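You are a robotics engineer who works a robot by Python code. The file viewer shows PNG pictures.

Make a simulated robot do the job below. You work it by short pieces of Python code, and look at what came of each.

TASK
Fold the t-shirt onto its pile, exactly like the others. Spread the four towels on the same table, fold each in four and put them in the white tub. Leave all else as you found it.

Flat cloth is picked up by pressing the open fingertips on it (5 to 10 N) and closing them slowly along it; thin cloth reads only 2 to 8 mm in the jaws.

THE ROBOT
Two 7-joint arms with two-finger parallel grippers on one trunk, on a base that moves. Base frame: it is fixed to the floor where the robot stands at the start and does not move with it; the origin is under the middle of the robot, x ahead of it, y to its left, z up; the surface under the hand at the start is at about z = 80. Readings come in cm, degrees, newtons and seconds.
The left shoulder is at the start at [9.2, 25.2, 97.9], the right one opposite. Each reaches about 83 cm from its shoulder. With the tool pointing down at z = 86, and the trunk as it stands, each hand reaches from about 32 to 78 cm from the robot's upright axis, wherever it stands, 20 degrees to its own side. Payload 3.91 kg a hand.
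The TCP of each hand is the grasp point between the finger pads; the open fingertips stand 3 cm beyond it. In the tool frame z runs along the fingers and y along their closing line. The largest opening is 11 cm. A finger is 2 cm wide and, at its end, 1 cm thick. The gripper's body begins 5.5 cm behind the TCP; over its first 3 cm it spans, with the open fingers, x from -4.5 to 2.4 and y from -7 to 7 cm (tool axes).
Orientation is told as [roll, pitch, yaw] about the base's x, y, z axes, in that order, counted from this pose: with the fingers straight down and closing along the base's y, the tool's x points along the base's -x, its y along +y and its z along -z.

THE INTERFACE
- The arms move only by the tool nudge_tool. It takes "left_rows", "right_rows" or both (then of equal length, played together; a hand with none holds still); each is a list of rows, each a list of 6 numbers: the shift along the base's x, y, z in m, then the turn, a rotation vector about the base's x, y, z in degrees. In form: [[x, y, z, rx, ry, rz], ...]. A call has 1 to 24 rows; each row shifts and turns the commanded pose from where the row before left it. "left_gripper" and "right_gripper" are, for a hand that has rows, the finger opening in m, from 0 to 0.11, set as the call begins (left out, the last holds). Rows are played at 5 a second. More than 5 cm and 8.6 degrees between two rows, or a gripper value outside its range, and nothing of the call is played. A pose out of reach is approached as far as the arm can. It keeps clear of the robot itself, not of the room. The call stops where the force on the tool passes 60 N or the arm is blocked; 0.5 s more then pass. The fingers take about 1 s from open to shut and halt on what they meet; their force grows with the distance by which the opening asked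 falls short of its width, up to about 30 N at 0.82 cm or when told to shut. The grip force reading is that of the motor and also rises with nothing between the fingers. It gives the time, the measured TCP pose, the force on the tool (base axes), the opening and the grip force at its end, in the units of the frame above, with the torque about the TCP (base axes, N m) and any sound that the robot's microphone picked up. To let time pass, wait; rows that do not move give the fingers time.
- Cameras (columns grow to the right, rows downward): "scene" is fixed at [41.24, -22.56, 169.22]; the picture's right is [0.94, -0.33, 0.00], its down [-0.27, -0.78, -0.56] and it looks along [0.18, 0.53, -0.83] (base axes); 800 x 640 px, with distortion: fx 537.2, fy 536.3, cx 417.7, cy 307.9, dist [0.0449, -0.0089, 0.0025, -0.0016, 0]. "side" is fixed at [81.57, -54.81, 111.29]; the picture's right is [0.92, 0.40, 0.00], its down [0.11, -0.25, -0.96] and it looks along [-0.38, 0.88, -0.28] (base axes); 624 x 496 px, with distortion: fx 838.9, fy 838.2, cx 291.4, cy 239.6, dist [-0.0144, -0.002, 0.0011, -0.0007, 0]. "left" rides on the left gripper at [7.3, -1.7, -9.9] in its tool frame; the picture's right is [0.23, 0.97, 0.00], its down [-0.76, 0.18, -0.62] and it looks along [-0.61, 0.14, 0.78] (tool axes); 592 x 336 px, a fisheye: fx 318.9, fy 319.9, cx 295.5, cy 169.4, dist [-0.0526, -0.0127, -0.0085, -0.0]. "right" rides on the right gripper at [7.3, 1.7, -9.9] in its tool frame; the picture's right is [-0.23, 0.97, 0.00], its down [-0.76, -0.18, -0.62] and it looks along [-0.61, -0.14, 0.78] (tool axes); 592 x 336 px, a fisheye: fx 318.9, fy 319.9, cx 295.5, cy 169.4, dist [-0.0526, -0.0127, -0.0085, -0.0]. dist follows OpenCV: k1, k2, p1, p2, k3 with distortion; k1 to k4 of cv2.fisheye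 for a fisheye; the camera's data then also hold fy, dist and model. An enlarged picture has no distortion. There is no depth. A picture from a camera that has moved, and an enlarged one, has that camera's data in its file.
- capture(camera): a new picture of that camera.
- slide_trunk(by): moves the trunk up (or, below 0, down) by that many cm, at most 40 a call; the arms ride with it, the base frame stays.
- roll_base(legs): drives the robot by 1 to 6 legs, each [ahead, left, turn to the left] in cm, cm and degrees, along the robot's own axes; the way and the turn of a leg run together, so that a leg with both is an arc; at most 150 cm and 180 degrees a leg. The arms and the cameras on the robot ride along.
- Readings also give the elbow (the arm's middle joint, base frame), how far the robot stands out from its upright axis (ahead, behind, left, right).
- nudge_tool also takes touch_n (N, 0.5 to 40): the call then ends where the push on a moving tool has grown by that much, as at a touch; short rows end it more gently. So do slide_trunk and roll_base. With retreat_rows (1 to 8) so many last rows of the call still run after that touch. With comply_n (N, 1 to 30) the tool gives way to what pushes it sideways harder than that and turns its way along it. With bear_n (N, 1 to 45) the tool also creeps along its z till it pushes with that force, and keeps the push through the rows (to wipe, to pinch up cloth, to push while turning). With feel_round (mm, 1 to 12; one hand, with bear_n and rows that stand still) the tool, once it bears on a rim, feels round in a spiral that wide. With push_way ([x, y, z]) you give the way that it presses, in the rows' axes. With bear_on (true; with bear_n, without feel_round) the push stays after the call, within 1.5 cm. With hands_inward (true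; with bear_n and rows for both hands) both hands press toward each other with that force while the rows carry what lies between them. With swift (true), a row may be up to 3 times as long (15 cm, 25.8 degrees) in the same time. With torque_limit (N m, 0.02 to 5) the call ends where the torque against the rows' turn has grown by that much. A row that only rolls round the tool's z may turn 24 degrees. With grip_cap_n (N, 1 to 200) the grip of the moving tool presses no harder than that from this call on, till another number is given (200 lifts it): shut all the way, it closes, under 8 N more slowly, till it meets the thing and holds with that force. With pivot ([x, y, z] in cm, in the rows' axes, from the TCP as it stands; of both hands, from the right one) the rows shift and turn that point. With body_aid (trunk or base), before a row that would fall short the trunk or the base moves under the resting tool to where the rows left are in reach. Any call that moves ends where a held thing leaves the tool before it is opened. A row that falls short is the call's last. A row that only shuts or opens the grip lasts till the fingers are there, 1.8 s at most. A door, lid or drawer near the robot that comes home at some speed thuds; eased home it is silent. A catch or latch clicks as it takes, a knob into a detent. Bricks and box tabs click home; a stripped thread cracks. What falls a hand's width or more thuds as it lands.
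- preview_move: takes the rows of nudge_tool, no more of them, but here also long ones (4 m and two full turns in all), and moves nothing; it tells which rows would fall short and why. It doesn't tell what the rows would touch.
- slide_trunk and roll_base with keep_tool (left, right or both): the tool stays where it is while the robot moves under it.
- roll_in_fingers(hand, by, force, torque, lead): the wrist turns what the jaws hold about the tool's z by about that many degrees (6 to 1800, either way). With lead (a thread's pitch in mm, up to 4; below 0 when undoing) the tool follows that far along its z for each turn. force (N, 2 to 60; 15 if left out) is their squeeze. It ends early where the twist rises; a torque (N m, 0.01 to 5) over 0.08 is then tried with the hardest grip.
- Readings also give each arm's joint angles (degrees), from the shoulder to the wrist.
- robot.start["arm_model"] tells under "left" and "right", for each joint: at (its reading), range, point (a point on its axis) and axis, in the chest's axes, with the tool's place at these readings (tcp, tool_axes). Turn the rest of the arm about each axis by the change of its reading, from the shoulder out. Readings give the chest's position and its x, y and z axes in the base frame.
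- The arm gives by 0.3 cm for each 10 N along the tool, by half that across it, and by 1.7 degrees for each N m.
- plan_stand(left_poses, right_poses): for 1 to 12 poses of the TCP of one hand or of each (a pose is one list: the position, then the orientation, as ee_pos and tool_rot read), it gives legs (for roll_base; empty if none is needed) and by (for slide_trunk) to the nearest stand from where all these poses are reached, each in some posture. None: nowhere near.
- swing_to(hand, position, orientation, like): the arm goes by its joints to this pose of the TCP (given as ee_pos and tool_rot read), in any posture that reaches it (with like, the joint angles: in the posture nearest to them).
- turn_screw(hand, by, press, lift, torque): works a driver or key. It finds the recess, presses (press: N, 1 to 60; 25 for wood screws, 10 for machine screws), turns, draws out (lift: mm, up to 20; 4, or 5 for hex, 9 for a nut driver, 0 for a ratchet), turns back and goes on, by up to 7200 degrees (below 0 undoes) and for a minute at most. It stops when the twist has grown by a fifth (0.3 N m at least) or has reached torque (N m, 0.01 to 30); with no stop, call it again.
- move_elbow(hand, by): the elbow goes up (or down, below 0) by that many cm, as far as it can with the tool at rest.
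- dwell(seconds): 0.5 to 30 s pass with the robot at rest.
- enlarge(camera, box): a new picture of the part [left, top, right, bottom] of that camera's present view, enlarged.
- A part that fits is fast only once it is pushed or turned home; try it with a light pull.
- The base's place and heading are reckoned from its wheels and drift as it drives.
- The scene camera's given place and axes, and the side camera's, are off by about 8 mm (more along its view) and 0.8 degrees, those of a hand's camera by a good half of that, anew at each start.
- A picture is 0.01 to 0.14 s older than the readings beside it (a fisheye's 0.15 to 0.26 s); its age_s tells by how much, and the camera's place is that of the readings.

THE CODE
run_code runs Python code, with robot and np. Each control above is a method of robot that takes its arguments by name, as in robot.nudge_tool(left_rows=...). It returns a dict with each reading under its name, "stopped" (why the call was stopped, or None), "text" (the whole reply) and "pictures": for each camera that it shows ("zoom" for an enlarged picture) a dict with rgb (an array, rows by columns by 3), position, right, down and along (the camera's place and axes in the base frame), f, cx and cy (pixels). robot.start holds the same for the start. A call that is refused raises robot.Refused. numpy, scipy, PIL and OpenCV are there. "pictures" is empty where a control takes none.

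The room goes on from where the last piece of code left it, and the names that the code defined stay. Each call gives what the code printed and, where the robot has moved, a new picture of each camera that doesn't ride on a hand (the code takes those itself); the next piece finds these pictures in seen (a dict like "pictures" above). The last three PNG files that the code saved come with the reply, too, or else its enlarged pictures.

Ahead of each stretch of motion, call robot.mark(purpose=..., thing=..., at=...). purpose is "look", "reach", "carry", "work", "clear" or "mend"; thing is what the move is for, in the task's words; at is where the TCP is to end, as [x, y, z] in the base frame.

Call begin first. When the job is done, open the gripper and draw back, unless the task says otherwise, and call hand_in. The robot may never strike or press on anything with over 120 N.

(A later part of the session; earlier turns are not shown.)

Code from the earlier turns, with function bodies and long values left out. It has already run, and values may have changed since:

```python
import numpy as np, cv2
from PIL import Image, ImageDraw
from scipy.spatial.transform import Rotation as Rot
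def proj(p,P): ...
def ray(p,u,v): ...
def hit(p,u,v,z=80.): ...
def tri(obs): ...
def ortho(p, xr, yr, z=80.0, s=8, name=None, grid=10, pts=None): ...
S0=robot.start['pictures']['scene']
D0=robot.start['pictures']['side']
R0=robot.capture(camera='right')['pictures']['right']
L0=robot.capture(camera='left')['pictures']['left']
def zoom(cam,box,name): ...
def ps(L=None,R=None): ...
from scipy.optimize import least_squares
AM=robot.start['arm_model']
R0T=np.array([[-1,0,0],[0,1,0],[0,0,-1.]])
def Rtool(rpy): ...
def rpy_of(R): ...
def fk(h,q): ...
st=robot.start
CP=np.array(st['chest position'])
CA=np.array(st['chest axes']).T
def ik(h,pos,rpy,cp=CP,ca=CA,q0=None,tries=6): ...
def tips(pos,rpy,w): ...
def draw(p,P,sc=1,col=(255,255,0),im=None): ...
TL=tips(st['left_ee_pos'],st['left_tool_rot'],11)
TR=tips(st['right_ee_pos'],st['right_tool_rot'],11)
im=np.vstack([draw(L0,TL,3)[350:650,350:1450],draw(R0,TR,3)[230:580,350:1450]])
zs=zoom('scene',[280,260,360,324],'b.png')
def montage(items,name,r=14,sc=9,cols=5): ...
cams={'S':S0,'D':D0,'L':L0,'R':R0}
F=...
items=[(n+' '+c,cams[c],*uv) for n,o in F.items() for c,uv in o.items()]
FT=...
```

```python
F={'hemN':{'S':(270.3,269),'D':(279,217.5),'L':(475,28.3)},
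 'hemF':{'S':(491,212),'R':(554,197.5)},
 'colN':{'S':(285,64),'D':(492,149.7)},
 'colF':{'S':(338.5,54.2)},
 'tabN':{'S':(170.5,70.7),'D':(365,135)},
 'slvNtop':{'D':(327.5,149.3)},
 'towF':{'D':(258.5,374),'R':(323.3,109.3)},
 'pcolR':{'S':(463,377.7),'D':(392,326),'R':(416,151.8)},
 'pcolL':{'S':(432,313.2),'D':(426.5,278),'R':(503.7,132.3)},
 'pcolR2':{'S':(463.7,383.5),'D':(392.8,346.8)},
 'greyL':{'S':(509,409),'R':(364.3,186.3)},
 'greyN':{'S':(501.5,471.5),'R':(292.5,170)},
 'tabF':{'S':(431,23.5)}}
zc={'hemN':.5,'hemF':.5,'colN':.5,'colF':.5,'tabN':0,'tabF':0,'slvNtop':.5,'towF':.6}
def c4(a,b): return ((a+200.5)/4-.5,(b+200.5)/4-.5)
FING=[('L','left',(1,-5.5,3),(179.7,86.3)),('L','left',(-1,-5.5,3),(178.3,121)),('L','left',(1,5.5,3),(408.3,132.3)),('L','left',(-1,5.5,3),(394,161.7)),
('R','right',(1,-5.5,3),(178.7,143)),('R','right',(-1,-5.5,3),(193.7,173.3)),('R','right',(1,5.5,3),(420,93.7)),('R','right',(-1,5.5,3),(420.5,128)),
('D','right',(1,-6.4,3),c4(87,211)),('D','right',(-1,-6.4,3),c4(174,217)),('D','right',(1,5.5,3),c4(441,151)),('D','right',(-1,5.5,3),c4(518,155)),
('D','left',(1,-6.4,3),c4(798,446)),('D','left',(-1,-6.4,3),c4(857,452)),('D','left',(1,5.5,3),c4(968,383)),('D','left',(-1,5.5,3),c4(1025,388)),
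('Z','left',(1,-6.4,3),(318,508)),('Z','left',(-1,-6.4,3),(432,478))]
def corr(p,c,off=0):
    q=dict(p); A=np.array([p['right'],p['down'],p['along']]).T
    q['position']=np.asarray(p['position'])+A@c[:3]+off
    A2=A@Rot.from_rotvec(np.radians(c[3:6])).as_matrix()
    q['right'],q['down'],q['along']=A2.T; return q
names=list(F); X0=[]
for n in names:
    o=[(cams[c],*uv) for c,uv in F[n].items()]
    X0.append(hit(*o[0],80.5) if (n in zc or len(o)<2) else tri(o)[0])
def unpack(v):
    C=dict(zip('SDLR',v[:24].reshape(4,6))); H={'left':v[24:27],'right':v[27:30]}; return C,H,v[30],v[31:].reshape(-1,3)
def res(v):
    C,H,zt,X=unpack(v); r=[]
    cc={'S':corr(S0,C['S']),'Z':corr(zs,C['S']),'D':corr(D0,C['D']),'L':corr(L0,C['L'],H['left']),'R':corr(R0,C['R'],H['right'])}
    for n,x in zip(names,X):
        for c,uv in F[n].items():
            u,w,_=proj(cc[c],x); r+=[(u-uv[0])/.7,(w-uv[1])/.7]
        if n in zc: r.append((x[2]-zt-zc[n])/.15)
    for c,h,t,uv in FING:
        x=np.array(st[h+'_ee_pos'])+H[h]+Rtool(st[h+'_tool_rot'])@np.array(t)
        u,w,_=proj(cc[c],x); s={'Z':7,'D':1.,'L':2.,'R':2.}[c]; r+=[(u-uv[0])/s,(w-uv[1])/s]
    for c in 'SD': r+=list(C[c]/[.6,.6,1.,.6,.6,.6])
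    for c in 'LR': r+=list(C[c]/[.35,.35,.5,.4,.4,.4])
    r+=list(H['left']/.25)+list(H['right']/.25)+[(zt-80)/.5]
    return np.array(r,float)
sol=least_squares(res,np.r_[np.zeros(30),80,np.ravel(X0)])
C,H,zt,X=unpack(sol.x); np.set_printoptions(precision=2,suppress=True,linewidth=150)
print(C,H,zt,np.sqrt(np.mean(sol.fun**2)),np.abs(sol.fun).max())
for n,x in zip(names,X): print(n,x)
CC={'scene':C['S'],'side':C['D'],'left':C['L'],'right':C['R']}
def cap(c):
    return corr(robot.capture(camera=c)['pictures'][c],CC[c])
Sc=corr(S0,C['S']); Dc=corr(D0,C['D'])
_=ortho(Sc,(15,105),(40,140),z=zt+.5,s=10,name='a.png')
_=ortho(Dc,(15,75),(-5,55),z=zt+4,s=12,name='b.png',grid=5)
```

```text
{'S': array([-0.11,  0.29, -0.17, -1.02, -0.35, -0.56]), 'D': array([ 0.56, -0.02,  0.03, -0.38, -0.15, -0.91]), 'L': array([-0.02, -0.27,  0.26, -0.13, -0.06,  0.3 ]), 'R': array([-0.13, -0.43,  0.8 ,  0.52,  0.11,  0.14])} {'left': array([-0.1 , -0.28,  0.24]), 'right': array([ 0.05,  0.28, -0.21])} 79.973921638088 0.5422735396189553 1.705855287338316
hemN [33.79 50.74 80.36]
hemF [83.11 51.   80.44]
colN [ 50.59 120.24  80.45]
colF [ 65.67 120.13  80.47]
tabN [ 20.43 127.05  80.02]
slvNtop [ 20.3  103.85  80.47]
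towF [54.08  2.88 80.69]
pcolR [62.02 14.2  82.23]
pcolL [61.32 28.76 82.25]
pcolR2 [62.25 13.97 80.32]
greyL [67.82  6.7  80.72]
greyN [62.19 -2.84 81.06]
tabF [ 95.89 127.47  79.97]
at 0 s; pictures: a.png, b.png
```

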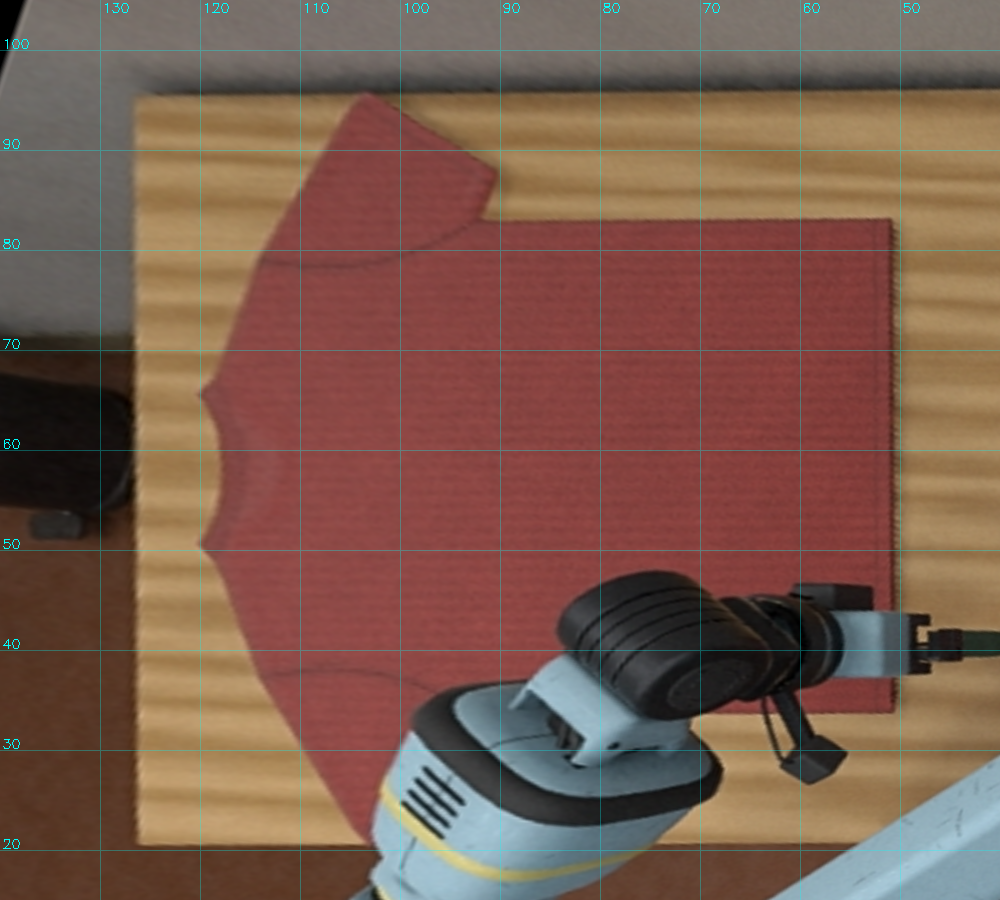

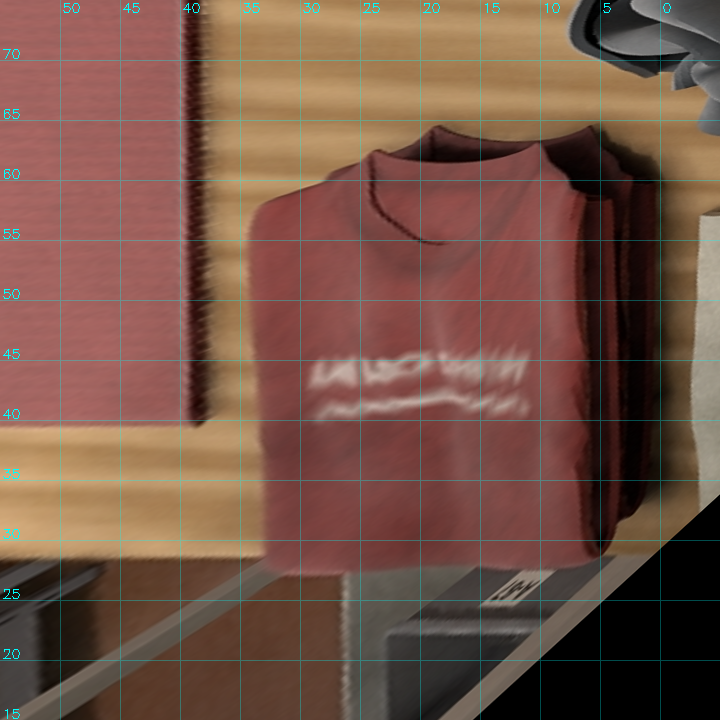

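```python
Lc=corr(L0,C['L'],H['left']); Rc=corr(R0,C['R'],H['right'])
ims=[ortho(p,(20,70),(0,45),z=83.2,s=10,name='t.png',grid=5) for p in (Lc,Rc,Sc)]
Image.fromarray(np.hstack(ims)).save('a.png')
_=ortho(Rc,(15,100),(-80,10),z=80.5,s=9,name='b.png')
for uv in [(32,286),(168,218),(330,333),(411,250),(43,298)]: print(uv,hit(Dc,*uv,83.0),hit(Dc,*uv,83.5))
```

```text
(32, 286) [27.22  6.72 83.  ] [28.19  5.63 83.5 ]
(168, 218) [25.35 34.89 83.  ] [26.35 33.31 83.5 ]
(330, 333) [58.17  8.51 83.  ] [58.6  7.4 83.5]
(411, 250) [57.62 35.42 83.  ] [58.06 33.83 83.5 ]
(43, 298) [30.42  4.51 83.  ] [31.33  3.47 83.5 ]
at 0 s; pictures: t.png, a.png, b.png
```

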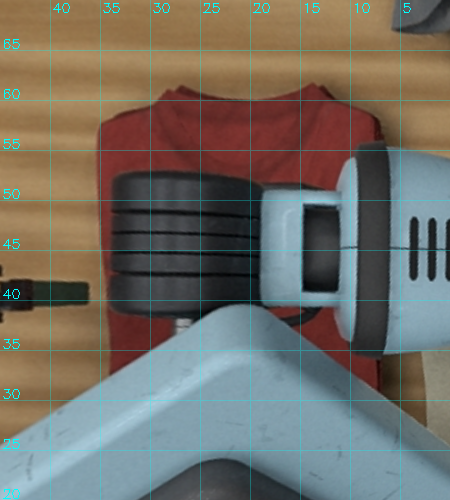

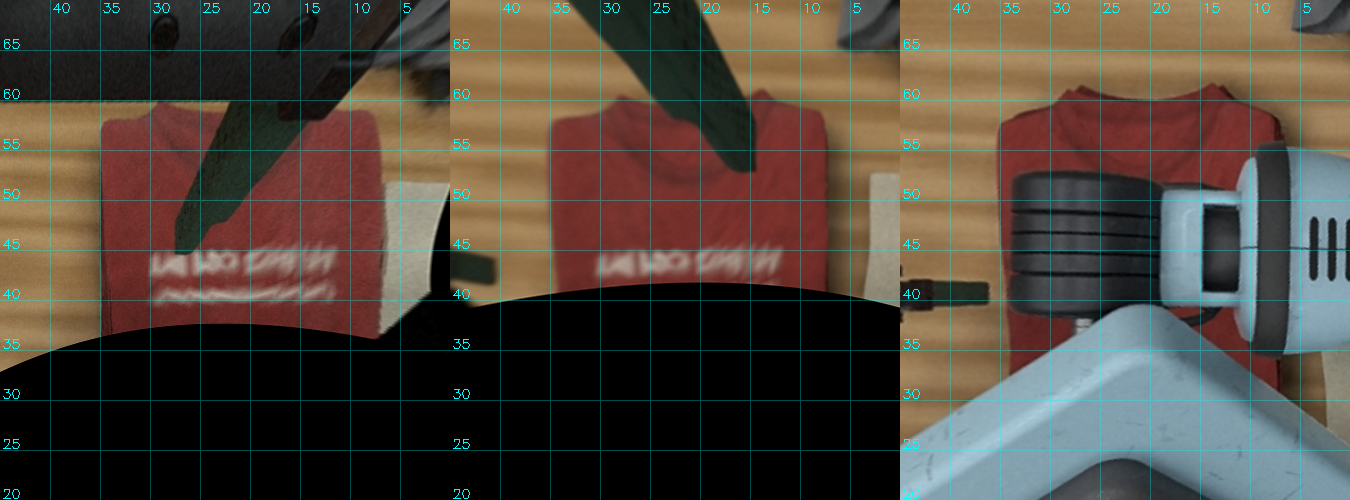

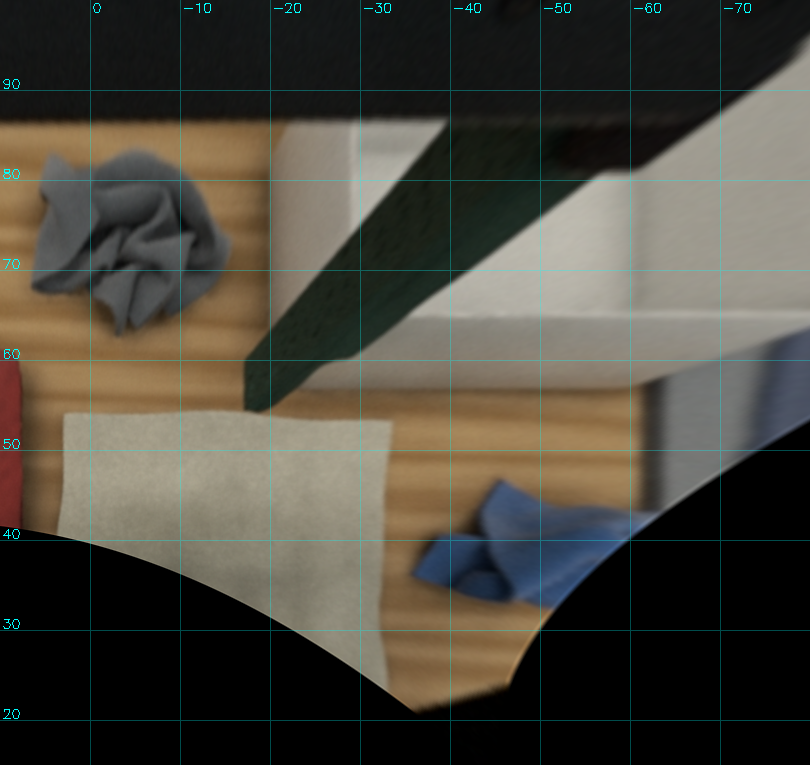

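```python
ST=dict(robot.start)
def upd(r,show=True):
    global ST
    for k,v in r.items():
        if k not in('pictures',): ST[k]=v
    if show: brief(r)
    return r
def brief(r):
    print('t',r.get('time'),'stopped:',r.get('stopped'))
    for h in('left','right'):
        if h+'_ee_pos' in r: print(' ',h,r[h+'_ee_pos'],r[h+'_tool_rot'],'F',r[h+'_ft_force'],'w',r[h+'_grip_width'],'g',r[h+'_gripper_force'],'el',r[h+'_elbow'])
    extra=[l for l in r.get('text','').split('\n') if not l.startswith(('left_','right_','time','trunk travel','robot x','stands out','chest '))]
    if extra: print('  ',' | '.join(extra))
robot.mark(purpose='reach',thing='t-shirt',at=[24.5,104.5,95])
r=robot.slide_trunk(by=10); upd(r,False); print(r['text'])
r=robot.roll_base(legs=[[-22,79,0]]); upd(r,False); print(r['text'])
```

```text
time: 1.7
left_ee_pos: [40.86, 36.27, 105.38]
left_tool_rot: [-0.2, 0.3, 0.3]
left_ft_force: [-0.2, 0.3, -0.1]
left_ft_torque: [-0.04, -0.03, 0.0]
left_grip_width: 11.0
left_gripper_force: 0.1
left_joint angles: [17.9, 122.9, 26.6, 115.9, 123.4, -84.9, 36.3]
left_elbow: [14.6, 52.38, 125.5]
right_ee_pos: [43.08, 1.83, 116.42]
right_tool_rot: [-0.2, -0.4, 0.4]
right_ft_force: [0.1, -0.1, 0.1]
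right_ft_torque: [0.01, 0.01, 0.0]
right_grip_width: 11.0
right_gripper_force: 0.0
right_joint angles: [144.5, 4.8, -68.8, 80.8, -69.3, 115.0, -95.4]
right_elbow: [37.8, -25.19, 121.49]
trunk travel left (down, up): [-33.8, 17.6]
robot x, y, heading: [0.05, 0.17, -0.1]
stands out: [48.0, 31.0, 60.0, 32.0]
chest position: [5.8, 0.03, 108.51]
chest axes: [[0.8528, -0.0001, -0.5222], [0.0, 1.0, -0.0001], [0.5222, 0.0001, 0.8528]]
time: 8.9
left_ee_pos: [20.11, 114.85, 105.48]
left_tool_rot: [-0.2, 0.2, -1.0]
left_ft_force: [-0.2, 0.2, -0.1]
left_ft_torque: [-0.03, -0.02, 0.0]
left_grip_width: 11.0
left_gripper_force: 0.0
left_joint angles: [18.0, 122.9, 26.7, 115.9, 123.5, -85.0, 36.3]
left_elbow: [-5.79, 131.59, 125.61]
right_ee_pos: [21.56, 80.34, 116.49]
right_tool_rot: [-0.2, -0.4, -0.9]
right_ft_force: [0.0, 0.1, -0.1]
right_ft_torque: [-0.01, 0.0, 0.01]
right_grip_width: 11.0
right_gripper_force: 0.0
right_joint angles: [144.6, 4.8, -68.8, 80.8, -69.3, 115.1, -95.5]
right_elbow: [15.7, 53.49, 121.63]
trunk travel left (down, up): [-33.8, 17.6]
robot x, y, heading: [-21.36, 79.67, -1.6]
stands out: [48.0, 31.0, 60.0, 32.0]
chest position: [-15.73, 79.38, 108.52]
chest axes: [[0.8527, -0.0186, -0.5221], [0.0219, 0.9998, 0.0002], [0.522, -0.0116, 0.8529]]
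at 9 s; pictures: scene, side
```

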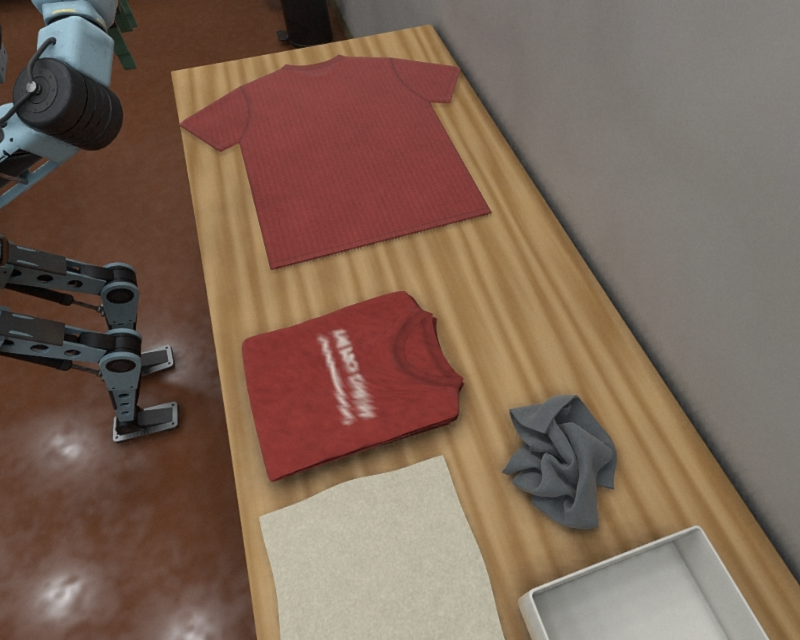

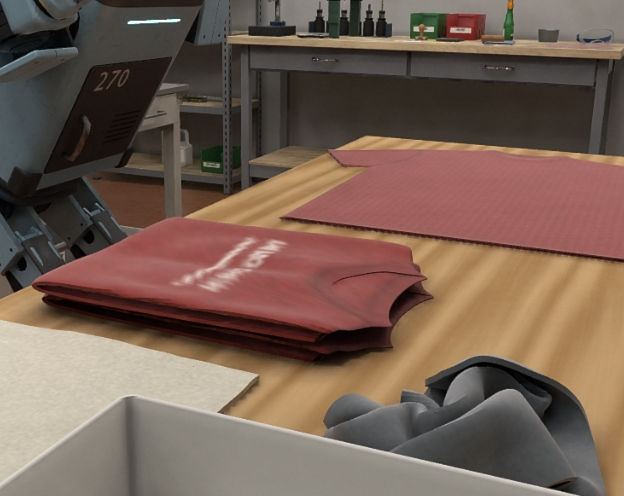

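```python
S1=cap('scene'); L1=cap('left'); R1=cap('right')
Sref=S1
a=ortho(S1,(15,100),(40,135),z=80.5,s=7,name='t.png'); b=ortho(L1,(15,100),(40,135),z=80.5,s=7,name='t.png'); c=ortho(R1,(15,100),(40,135),z=80.5,s=7,name='t.png')
Image.fromarray(np.hstack([a,b])).save('a.png'); Image.fromarray(np.hstack([c,ortho(S1,(15,100),(-25,70),z=83,s=7,name='t.png')])).save('b.png')
import os; os.remove('t.png')
for n,uv in dict(slvNtop=(180.5,126),slvNlow=(220,151),armN=(240,142.5),shN=(244,86),slvFtop=(460,67),slvFlow=(450,102),armF=(431,101)).items(): print(n,hit(S1,*uv,80.5))
```

```text
slvNtop [ 20.84 102.21  80.5 ]
slvNlow [28.81 90.   80.5 ]
armN [33.81 91.6  80.5 ]
shN [ 38.26 113.68  80.5 ]
slvFtop [ 96.   103.71  80.5 ]
slvFlow [88.05 90.28 80.5 ]
armF [83.48 92.26 80.5 ]
at 9 s; pictures: a.png, b.png
```

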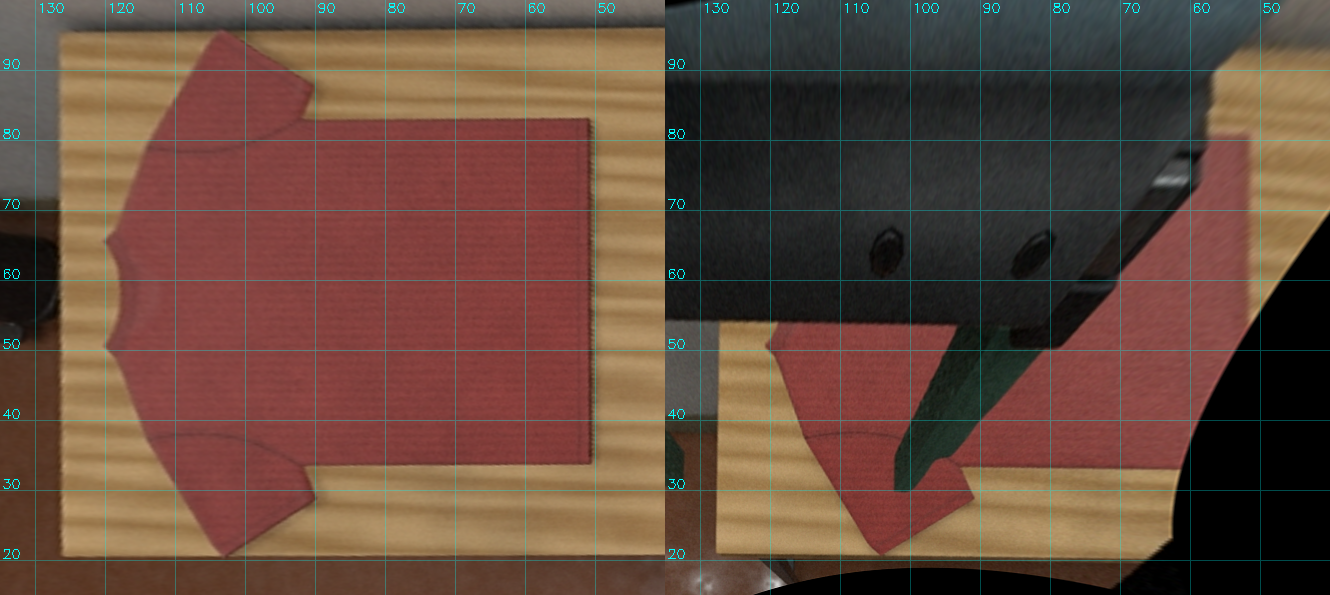

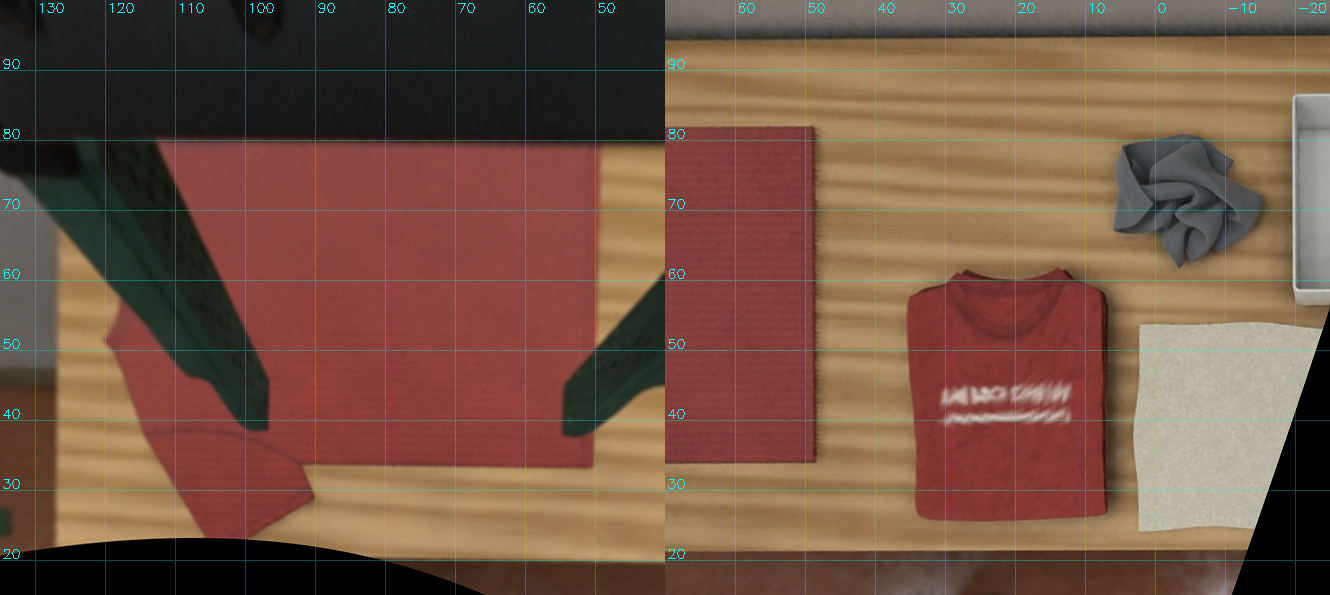

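```python
from scipy.spatial.transform import Slerp
from scipy.interpolate import PchipInterpolator
def pose(h): return np.array(ST[h+'_ee_pos'],float), Rtool(ST[h+'_tool_rot'])
def dense(h,wps,start=None,M=400):
    # wps: list of (pos, rpy or matrix or None); smooth curve through them
    p0,R0_=pose(h) if start is None else start
    P=[p0]; Rs=[R0_]
    for w in wps:
        P.append(np.array(w[0],float)); o=w[1]
        Rs.append(Rs[-1] if o is None else (np.array(o) if np.ndim(o)==2 else Rtool(o)))
    return np.array(P),Rot.from_matrix(np.array(Rs))
def plan(L=None,R=None,step=4.0,rstep=7.5,ease=True,n=None,starts={}):
    D={h:dense(h,w,starts.get(h)) for h,w in (('left',L),('right',R)) if w is not None}
    K=len(next(iter(D.values()))[0]); assert all(len(v[0])==K for v in D.values())
    seg=np.zeros(K-1)
    for P,Rs in D.values():
        seg=np.maximum(seg,np.maximum(np.linalg.norm(np.diff(P,axis=0),axis=1)/step,np.degrees((Rs[1:]*Rs[:-1].inv()).magnitude())/rstep))
    seg=np.maximum(seg,1e-3); T=np.r_[0,np.cumsum(seg)]
    N=n or max(1,int(np.ceil(T[-1]+(1.2 if ease and T[-1]>1 else 0))))
    while True:
        w=np.ones(N)
        if ease and N>=3: w[0]=.5; w[-1]=.4
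        if ease and N>=6: w[1]=.85; w[-2]=.8
        t=np.clip(np.r_[0,np.cumsum(w)]/w.sum()*T[-1],0,T[-1]); out={}; ok=True
        for h,(P,Rs) in D.items():
            Q=PchipInterpolator(T,P)(t) if K>2 else P[0]+np.outer(t/T[-1],P[1]-P[0])
            Rr=Slerp(T,Rs)(t)
            d=np.diff(Q,axis=0); rv=np.degrees((Rr[1:]*Rr[:-1].inv()).as_rotvec())
            if np.linalg.norm(d,axis=1).max()>4.95 or np.linalg.norm(rv,axis=1).max()>8.5: ok=False
            out[h]=np.c_[d/100,rv]
        if ok: return out
        N+=1
def prev(rows):
    N=len(next(iter(rows.values())))
    if N>24:
        k=int(np.ceil(N/24)); r2={}
        for h,a in rows.items():
            r2[h]=np.array([np.r_[a[i:i+k,:3].sum(0),np.degrees(np.prod([Rot.from_rotvec(np.radians(x)) for x in a[i:i+k,3:][::-1]]).as_rotvec()) if False else comp(a[i:i+k,3:])] for i in range(0,N,k)])
        rows=r2
    r=robot.preview_move(**{h+'_rows':a.tolist() for h,a in rows.items()}); print('preview:',r['text']); return r
def comp(rv):
    R=Rot.identity()
    for x in rv: R=Rot.from_rotvec(np.radians(x))*R
    return np.degrees(R.as_rotvec())
def play(rows,lg=None,rg=None,show=True,**kw):
    N=len(next(iter(rows.values()))); k=int(np.ceil(N/24)); m=int(np.ceil(N/k))
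    for i in range(0,N,m):
        a={h+'_rows':np.array(v)[i:i+m].tolist() for h,v in rows.items()}
        if lg is not None: a['left_gripper']=lg/100
        if rg is not None: a['right_gripper']=rg/100
        r=robot.nudge_tool(**a,**kw); upd(r,False)
        if r['stopped']: break
    if show: brief(r)
    return r
def go(L=None,R=None,lg=None,rg=None,step=4.0,rstep=7.5,ease=True,n=None,show=True,**kw):
    return play(plan(L,R,step,rstep,ease,n),lg,rg,show,**kw)
rows=plan(L=[([25.1,105.9,88],[0,0,-57.5])],R=[([34.2,54.25,88],[0,0,0])]); print(len(rows['left'])); _=prev(rows)
```

```text
12
preview: every row is in reach
at 9 s; pictures: scene, side
```

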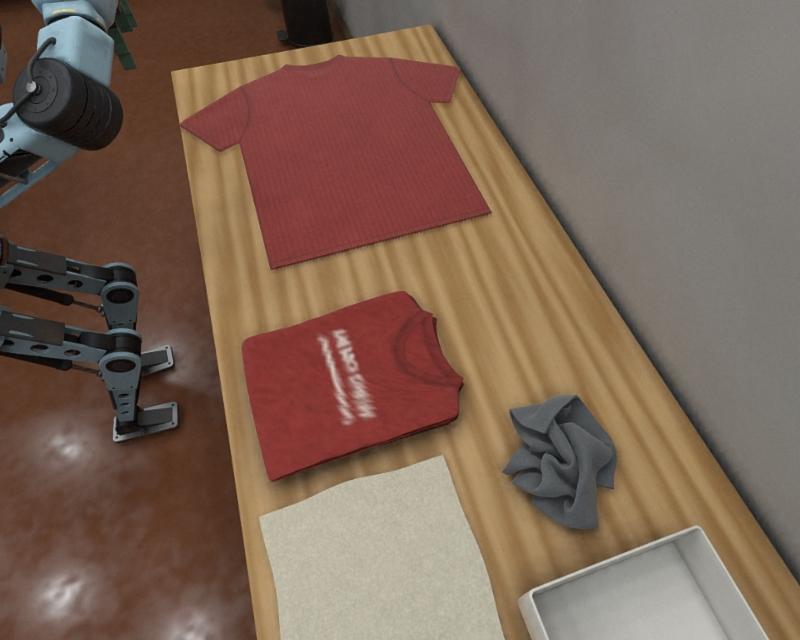

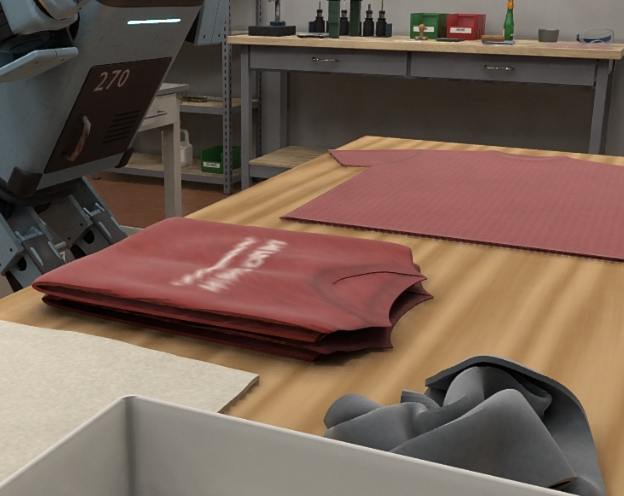

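```python
robot.mark(purpose='reach',thing='t-shirt (near sleeve and hem corner)',at=[25.1,105.9,83.5])
play(rows,lg=4.5,rg=4.5)
def foot(im,xr,yr,s,pos,rpy,w,col=(0,255,0)):
    R=Rtool(rpy)
    for sg in(-1,1):
        q=[np.array(pos)+R@np.array([x,sg*y,3]) for x,y in((-1,w/2),(1,w/2),(1,w/2+1),(-1,w/2+1))]
        cv2.polylines(im,[np.array([[(yr[1]-a[1])*s,(xr[1]-a[0])*s] for a in q]).round().astype(np.int32)],True,col,1)
    return im
def ort(p,xr,yr,z=80.5,s=8,grid=10,pts=None):
    im=ortho(p,xr,yr,z=z,s=s,name='/tmp/t.png',grid=grid,pts=pts); return im
def handview(hs=('left','right'),z=80.5,r=12,s=24,name='a.png',raw='b.png'):
    ims=[];raws=[];P={}
    for h in hs:
        p=cap(h); P[h]=p; c=np.round(ST[h+'_ee_pos']); xr=(c[0]-r,c[0]+r); yr=(c[1]-r,c[1]+r)
        im=ort(p,xr,yr,z,s,grid=2); foot(im,xr,yr,s,ST[h+'_ee_pos'],ST[h+'_tool_rot'],ST[h+'_grip_width']); ims.append(im); raws.append(p['rgb'])
    Image.fromarray(np.hstack(ims)).save(name)
    if raw: Image.fromarray(np.hstack(raws)).save(raw)
    return P
P=handview()
print(ST['left_joint angles'],ST['right_joint angles'])
```

```text
t 11.8 stopped: None
  left [25.11, 105.84, 87.98] [0.1, 0.3, -57.2] F [0.1, -0.1, -0.2] w 4.51 g 0.0 el [7.5, 126.11, 122.0]
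  right [34.25, 54.26, 87.99] [-0.2, -0.1, 0.1] F [0.5, 0.3, -0.1] w 4.45 g 0.1 el [11.6, 33.4, 108.09]
   left joints allow a turn about the tool's z of: [170.0, -180.0] | right joints allow a turn about the tool's z of: [300.0, -40.0]
[-17.5, 135.6, 36.1, 117.0, 107.8, -59.3, -2.0] [123.4, 42.4, -93.5, 92.1, -88.8, 87.8, -131.8]
at 12 s; pictures: scene, side, t.png, a.png, b.png
```

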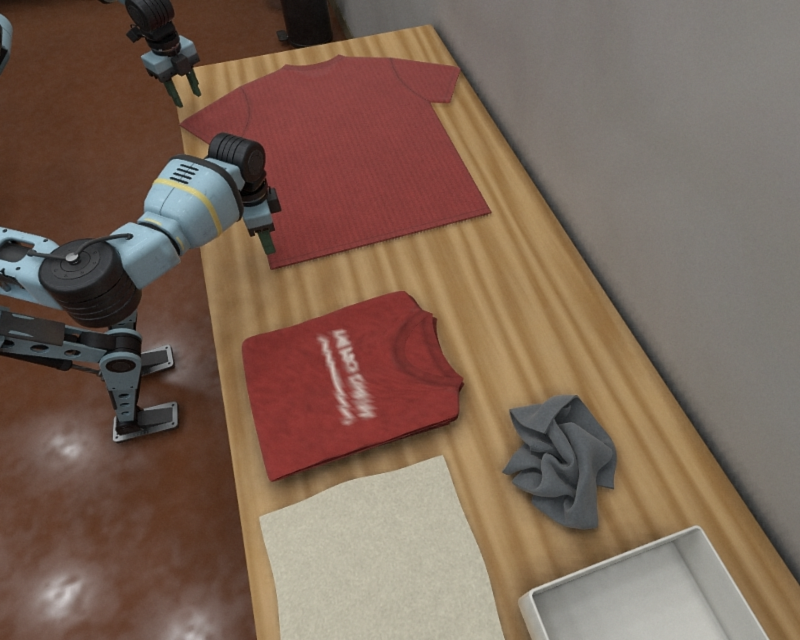

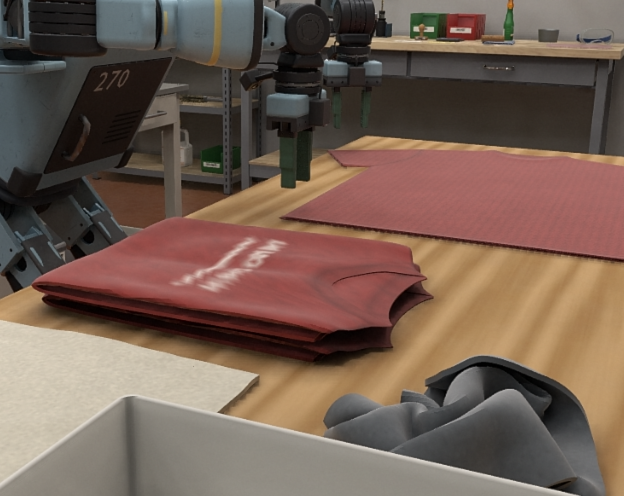

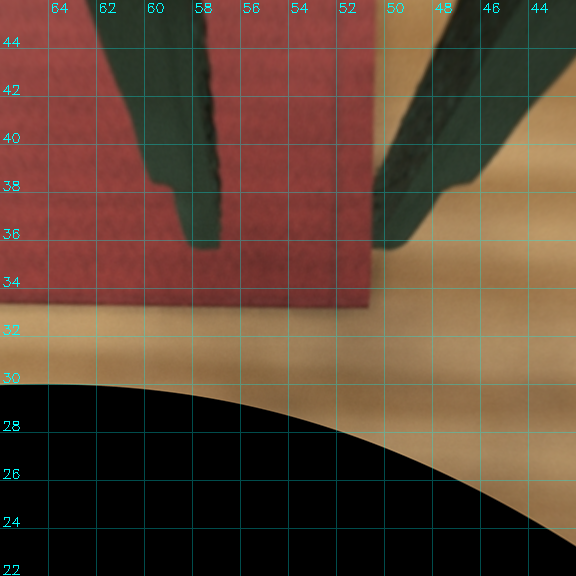

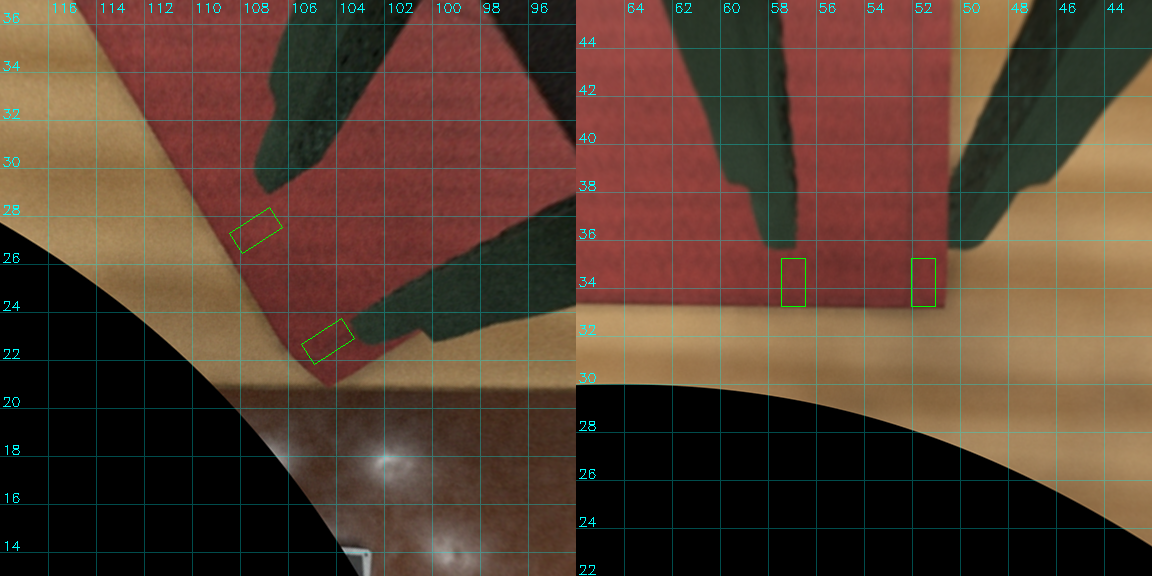

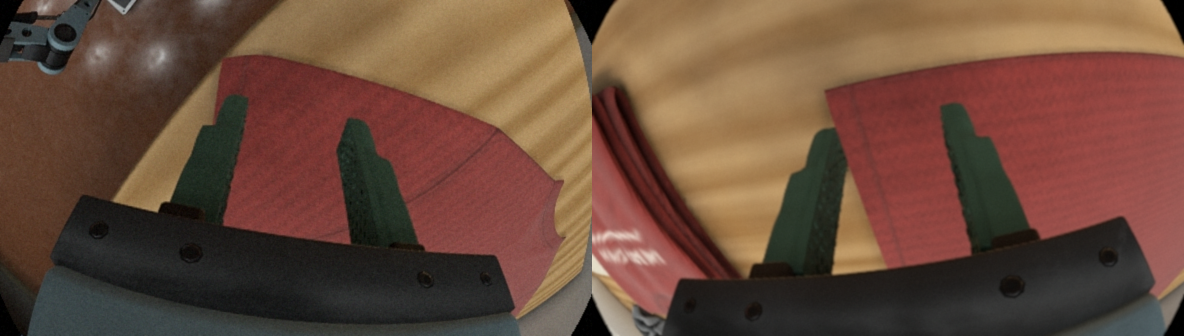

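```python
def ort(p,xr,yr,z=80.5,s=8,grid=10,pts=None):
    im=ortho(p,xr,yr,z=z,s=s,name='/tmp/t.bmp',grid=grid,pts=pts); return im
def still(hs,n=1): return {h:np.zeros((n,6)) for h in hs}
def pinch(hs,force=7,ws=(3.3,2.2,1.2,0),show=True):
    r=play(still(hs,5),bear_n=force,show=show)
    for w in ws:
        r=play(still(hs,1 if w>0 else 3),lg=w if 'left' in hs else None,rg=w if 'right' in hs else None,bear_n=force,show=False)
        if show: print(w,[(h,r[h+'_ee_pos'][2],r[h+'_grip_width'],r[h+'_ft_force'][2],r[h+'_gripper_force']) for h in hs],r['time'])
    return r
go(L=[([25.0,106.1,84.0],[0,0,-57.5])],R=[([34.2,54.25,84.0],[0,0,0])],step=2)
r=pinch(('left','right')); brief(r)
P=handview()
```

```text
t 13.1 stopped: None
  left [24.97, 106.2, 83.95] [0.0, -0.4, -57.7] F [-0.2, 0.6, 0.1] w 4.51 g 0.0 el [8.49, 126.9, 119.1]
  right [34.15, 54.31, 84.01] [0.4, 0.2, 0.1] F [0.4, 0.1, -0.2] w 4.45 g 0.1 el [11.6, 33.49, 106.31]
   left joints allow a turn about the tool's z of: [170.0, -180.0] | right joints allow a turn about the tool's z of: [300.0, -40.0]
t 14.3 stopped: None
  left [24.89, 106.18, 83.01] [0.1, -0.4, -57.7] F [-0.3, 1.4, 7.6] w 4.51 g 0.0 el [8.9, 126.7, 118.68]
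  right [34.18, 54.32, 83.58] [0.0, -0.2, 0.0] F [-1.0, -0.5, 6.8] w 4.45 g 0.1 el [11.71, 33.51, 106.11]
   left joints allow a turn about the tool's z of: [170.0, -170.0] | right joints allow a turn about the tool's z of: [300.0, -40.0]
3.3 [('left', 83.02, 3.28, 7.5, 1.5), ('right', 83.58, 3.23, 7.0, 1.5)] 15.1
2.2 [('left', 83.02, 2.07, 6.9, 0.3), ('right', 83.58, 2.01, 7.2, 0.7)] 15.9
1.2 [('left', 83.02, 1.14, 6.7, 2.2), ('right', 83.57, 1.17, 7.1, 0.1)] 16.8
0 [('left', 83.02, 0.44, 6.6, 9.3), ('right', 83.56, 0.39, 7.0, 10.6)] 22.6
t 22.6 stopped: None
  left [24.96, 106.1, 83.02] [0.0, -0.5, -57.9] F [-1.0, 0.0, 6.6] w 0.44 g 9.3 el [8.89, 126.7, 118.7]
  right [34.17, 54.34, 83.56] [0.3, -0.2, 0.0] F [-0.5, 0.4, 7.0] w 0.39 g 10.6 el [11.6, 33.5, 106.01]
   left joints allow a turn about the tool's z of: [170.0, -170.0] | right joints allow a turn about the tool's z of: [300.0, -40.0]
at 23 s; pictures: scene, side, a.png, b.png
```

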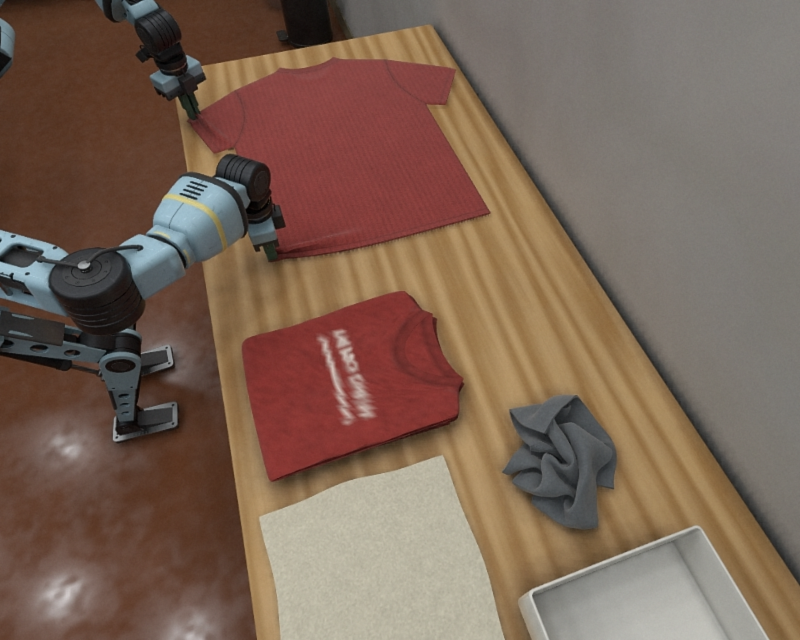

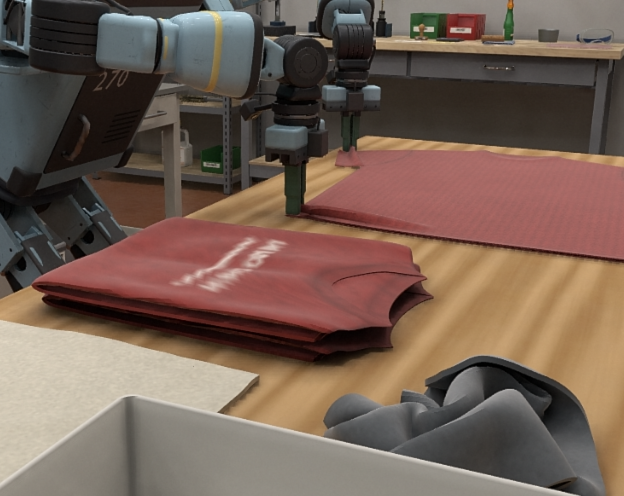

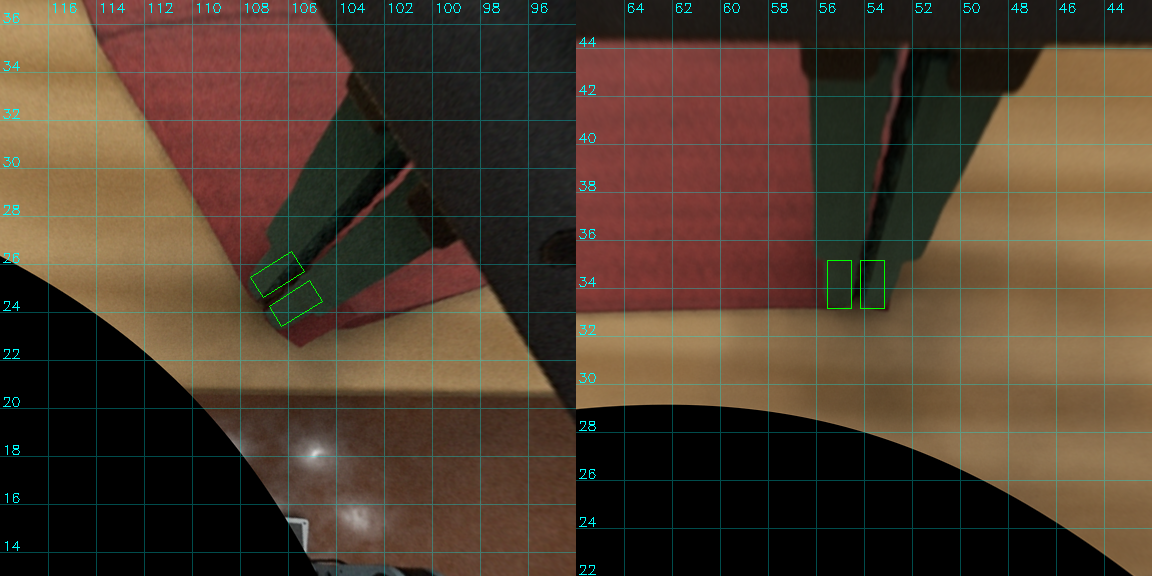

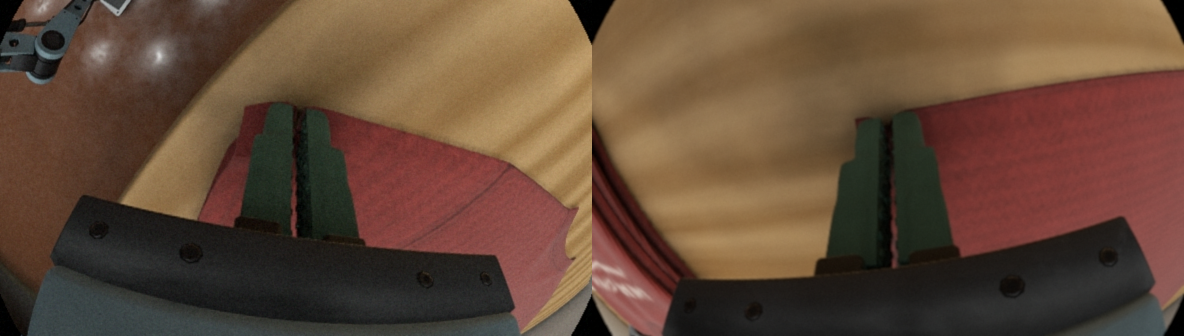

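```python
robot.mark(purpose='work',thing='t-shirt: draw nearer and fold the near side in',at=[44,106,86])
rows=plan(L=[([23.5,106.1,85.5],None),([12.0,106.1,88],None)],R=[([32.7,54.3,85.5],None),([20.7,54.3,86.8],None)],step=1.6)
prev(rows); play(rows)
S=cap('scene'); Image.fromarray(ort(S,(5,90),(35,135),s=10,grid=5)).save('a.png')
P=handview(name='/tmp/x.bmp')
```

```text
preview: every row is in reach
t 25.4 stopped: None
  left [12.16, 106.18, 87.66] [-0.2, -0.2, -57.8] F [0.1, -0.2, -0.4] w 0.42 g 10.0 el [1.19, 131.59, 120.48]
  right [20.72, 54.29, 86.43] [0.3, 0.0, 0.0] F [0.8, 0.4, -0.3] w 0.37 g 10.5 el [5.5, 27.42, 107.31]
   left joints allow a turn about the tool's z of: [180.0, -160.0] | right joints allow a turn about the tool's z of: [280.0, -50.0]
at 26 s; pictures: scene, side, a.png, b.png
```

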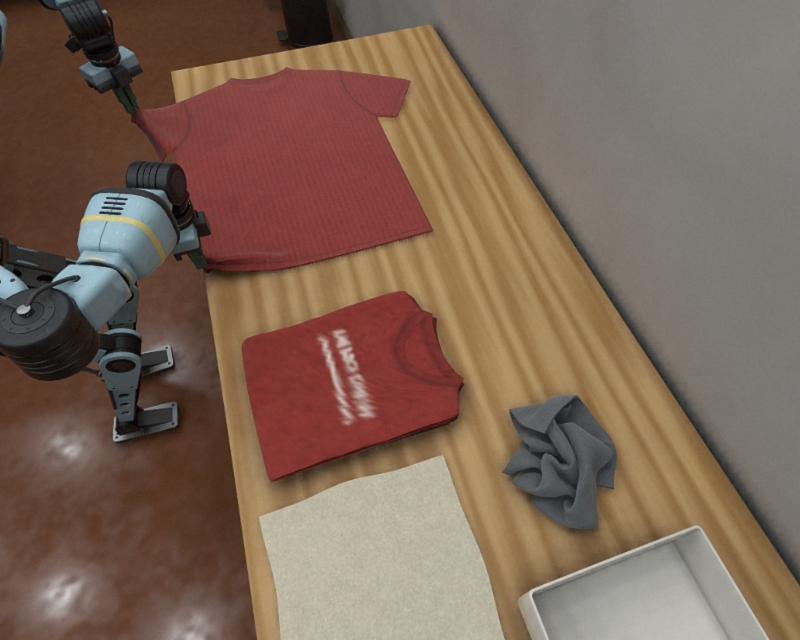

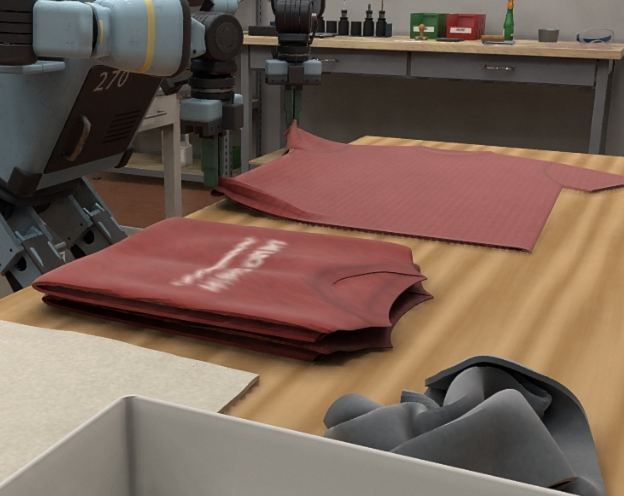

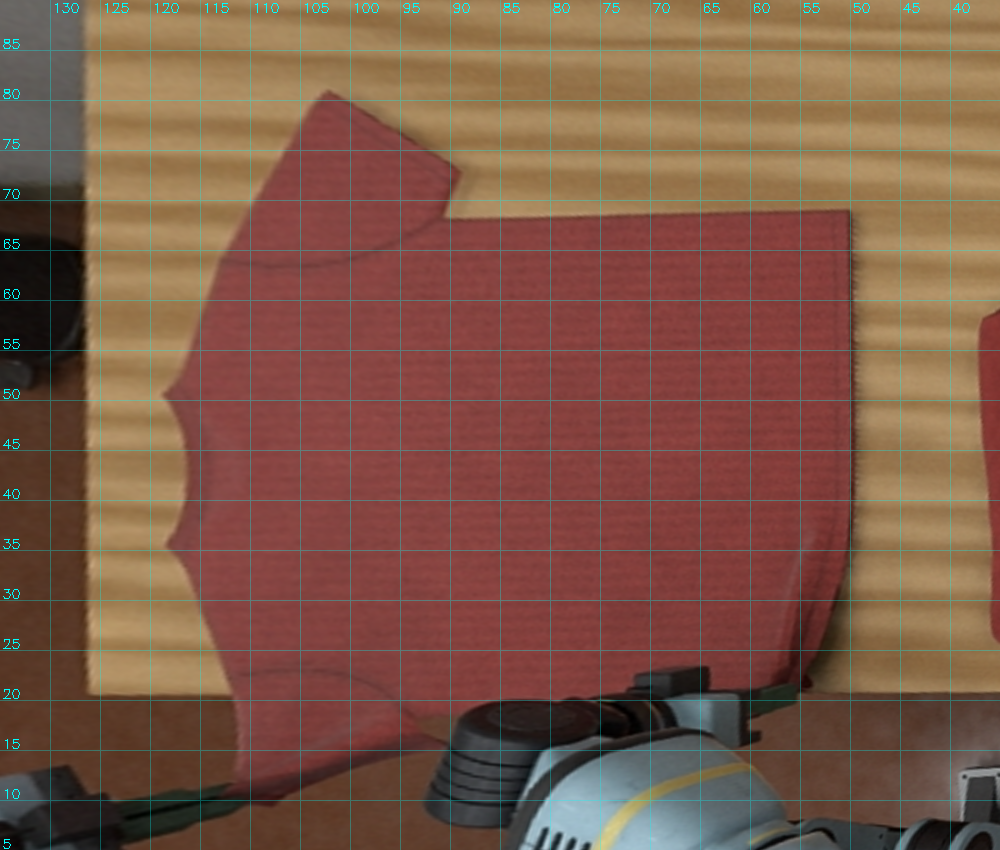

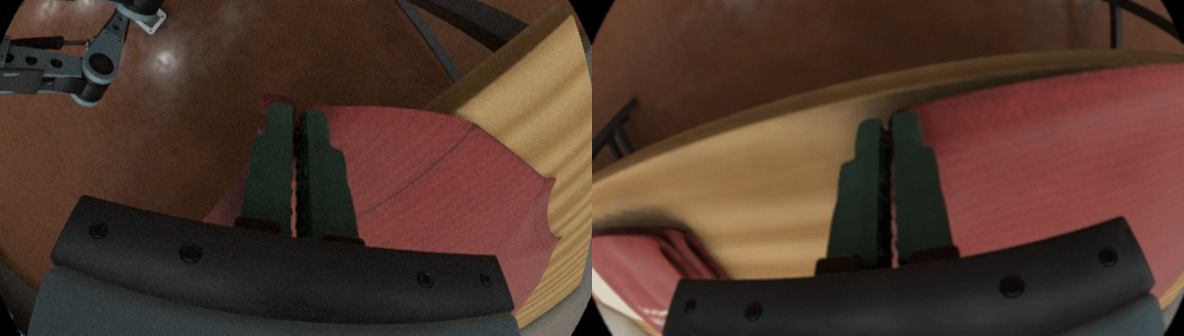

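```python
ZOFF={'left':0.0,'right':0.5}
def tipw(h,p,R):
    R=np.array(R) if np.ndim(R)==2 else Rtool(R)
    return (np.array(p,float)-3*R[:,2]+[0,0,ZOFF[h]],R)
def Ry(a): return Rot.from_euler('y',a,degrees=True).as_matrix()
def Rx(a): return Rot.from_euler('x',a,degrees=True).as_matrix()
def Rz(a): return Rot.from_euler('z',a,degrees=True).as_matrix()
Lw=[];Rw=[]
for th in [40,65,90,115,140,160,176]:
    f=(th-15)/161; c,s=np.cos(np.radians(th)),np.sin(np.radians(th))
    Lw.append(tipw('left',[28.7-17.0*c,106.2-1.0*f,81.2+13.0*s],Ry(8*f)@Rtool([0,0,-57.5-65*f])))
    Rw.append(tipw('right',[28.2-7.8*c,54.3+.9*f,81.4+6.6*s],[0,28*f,0]))
rows=plan(L=Lw,R=Rw,step=2.2); print(len(rows['left'])); r=prev(rows)
if 'every row' in r['text']:
    play(rows)
    S=cap('scene'); Image.fromarray(ort(S,(15,90),(35,135),z=80.8,s=10,grid=5)).save('a.png')
    P=handview(name='/tmp/x.bmp')
```

```text
21
preview: left hand would fall short: row 17, 18, 19, 20, 21 (row 17: joint 2 at its end (1 is at the shoulder); short by 1.9 cm and 3.0 degrees; another posture of the arm reaches the last pose; with body_aid the robot looks for a place from which the rows are in reach)
at 26 s; pictures: scene, side
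```

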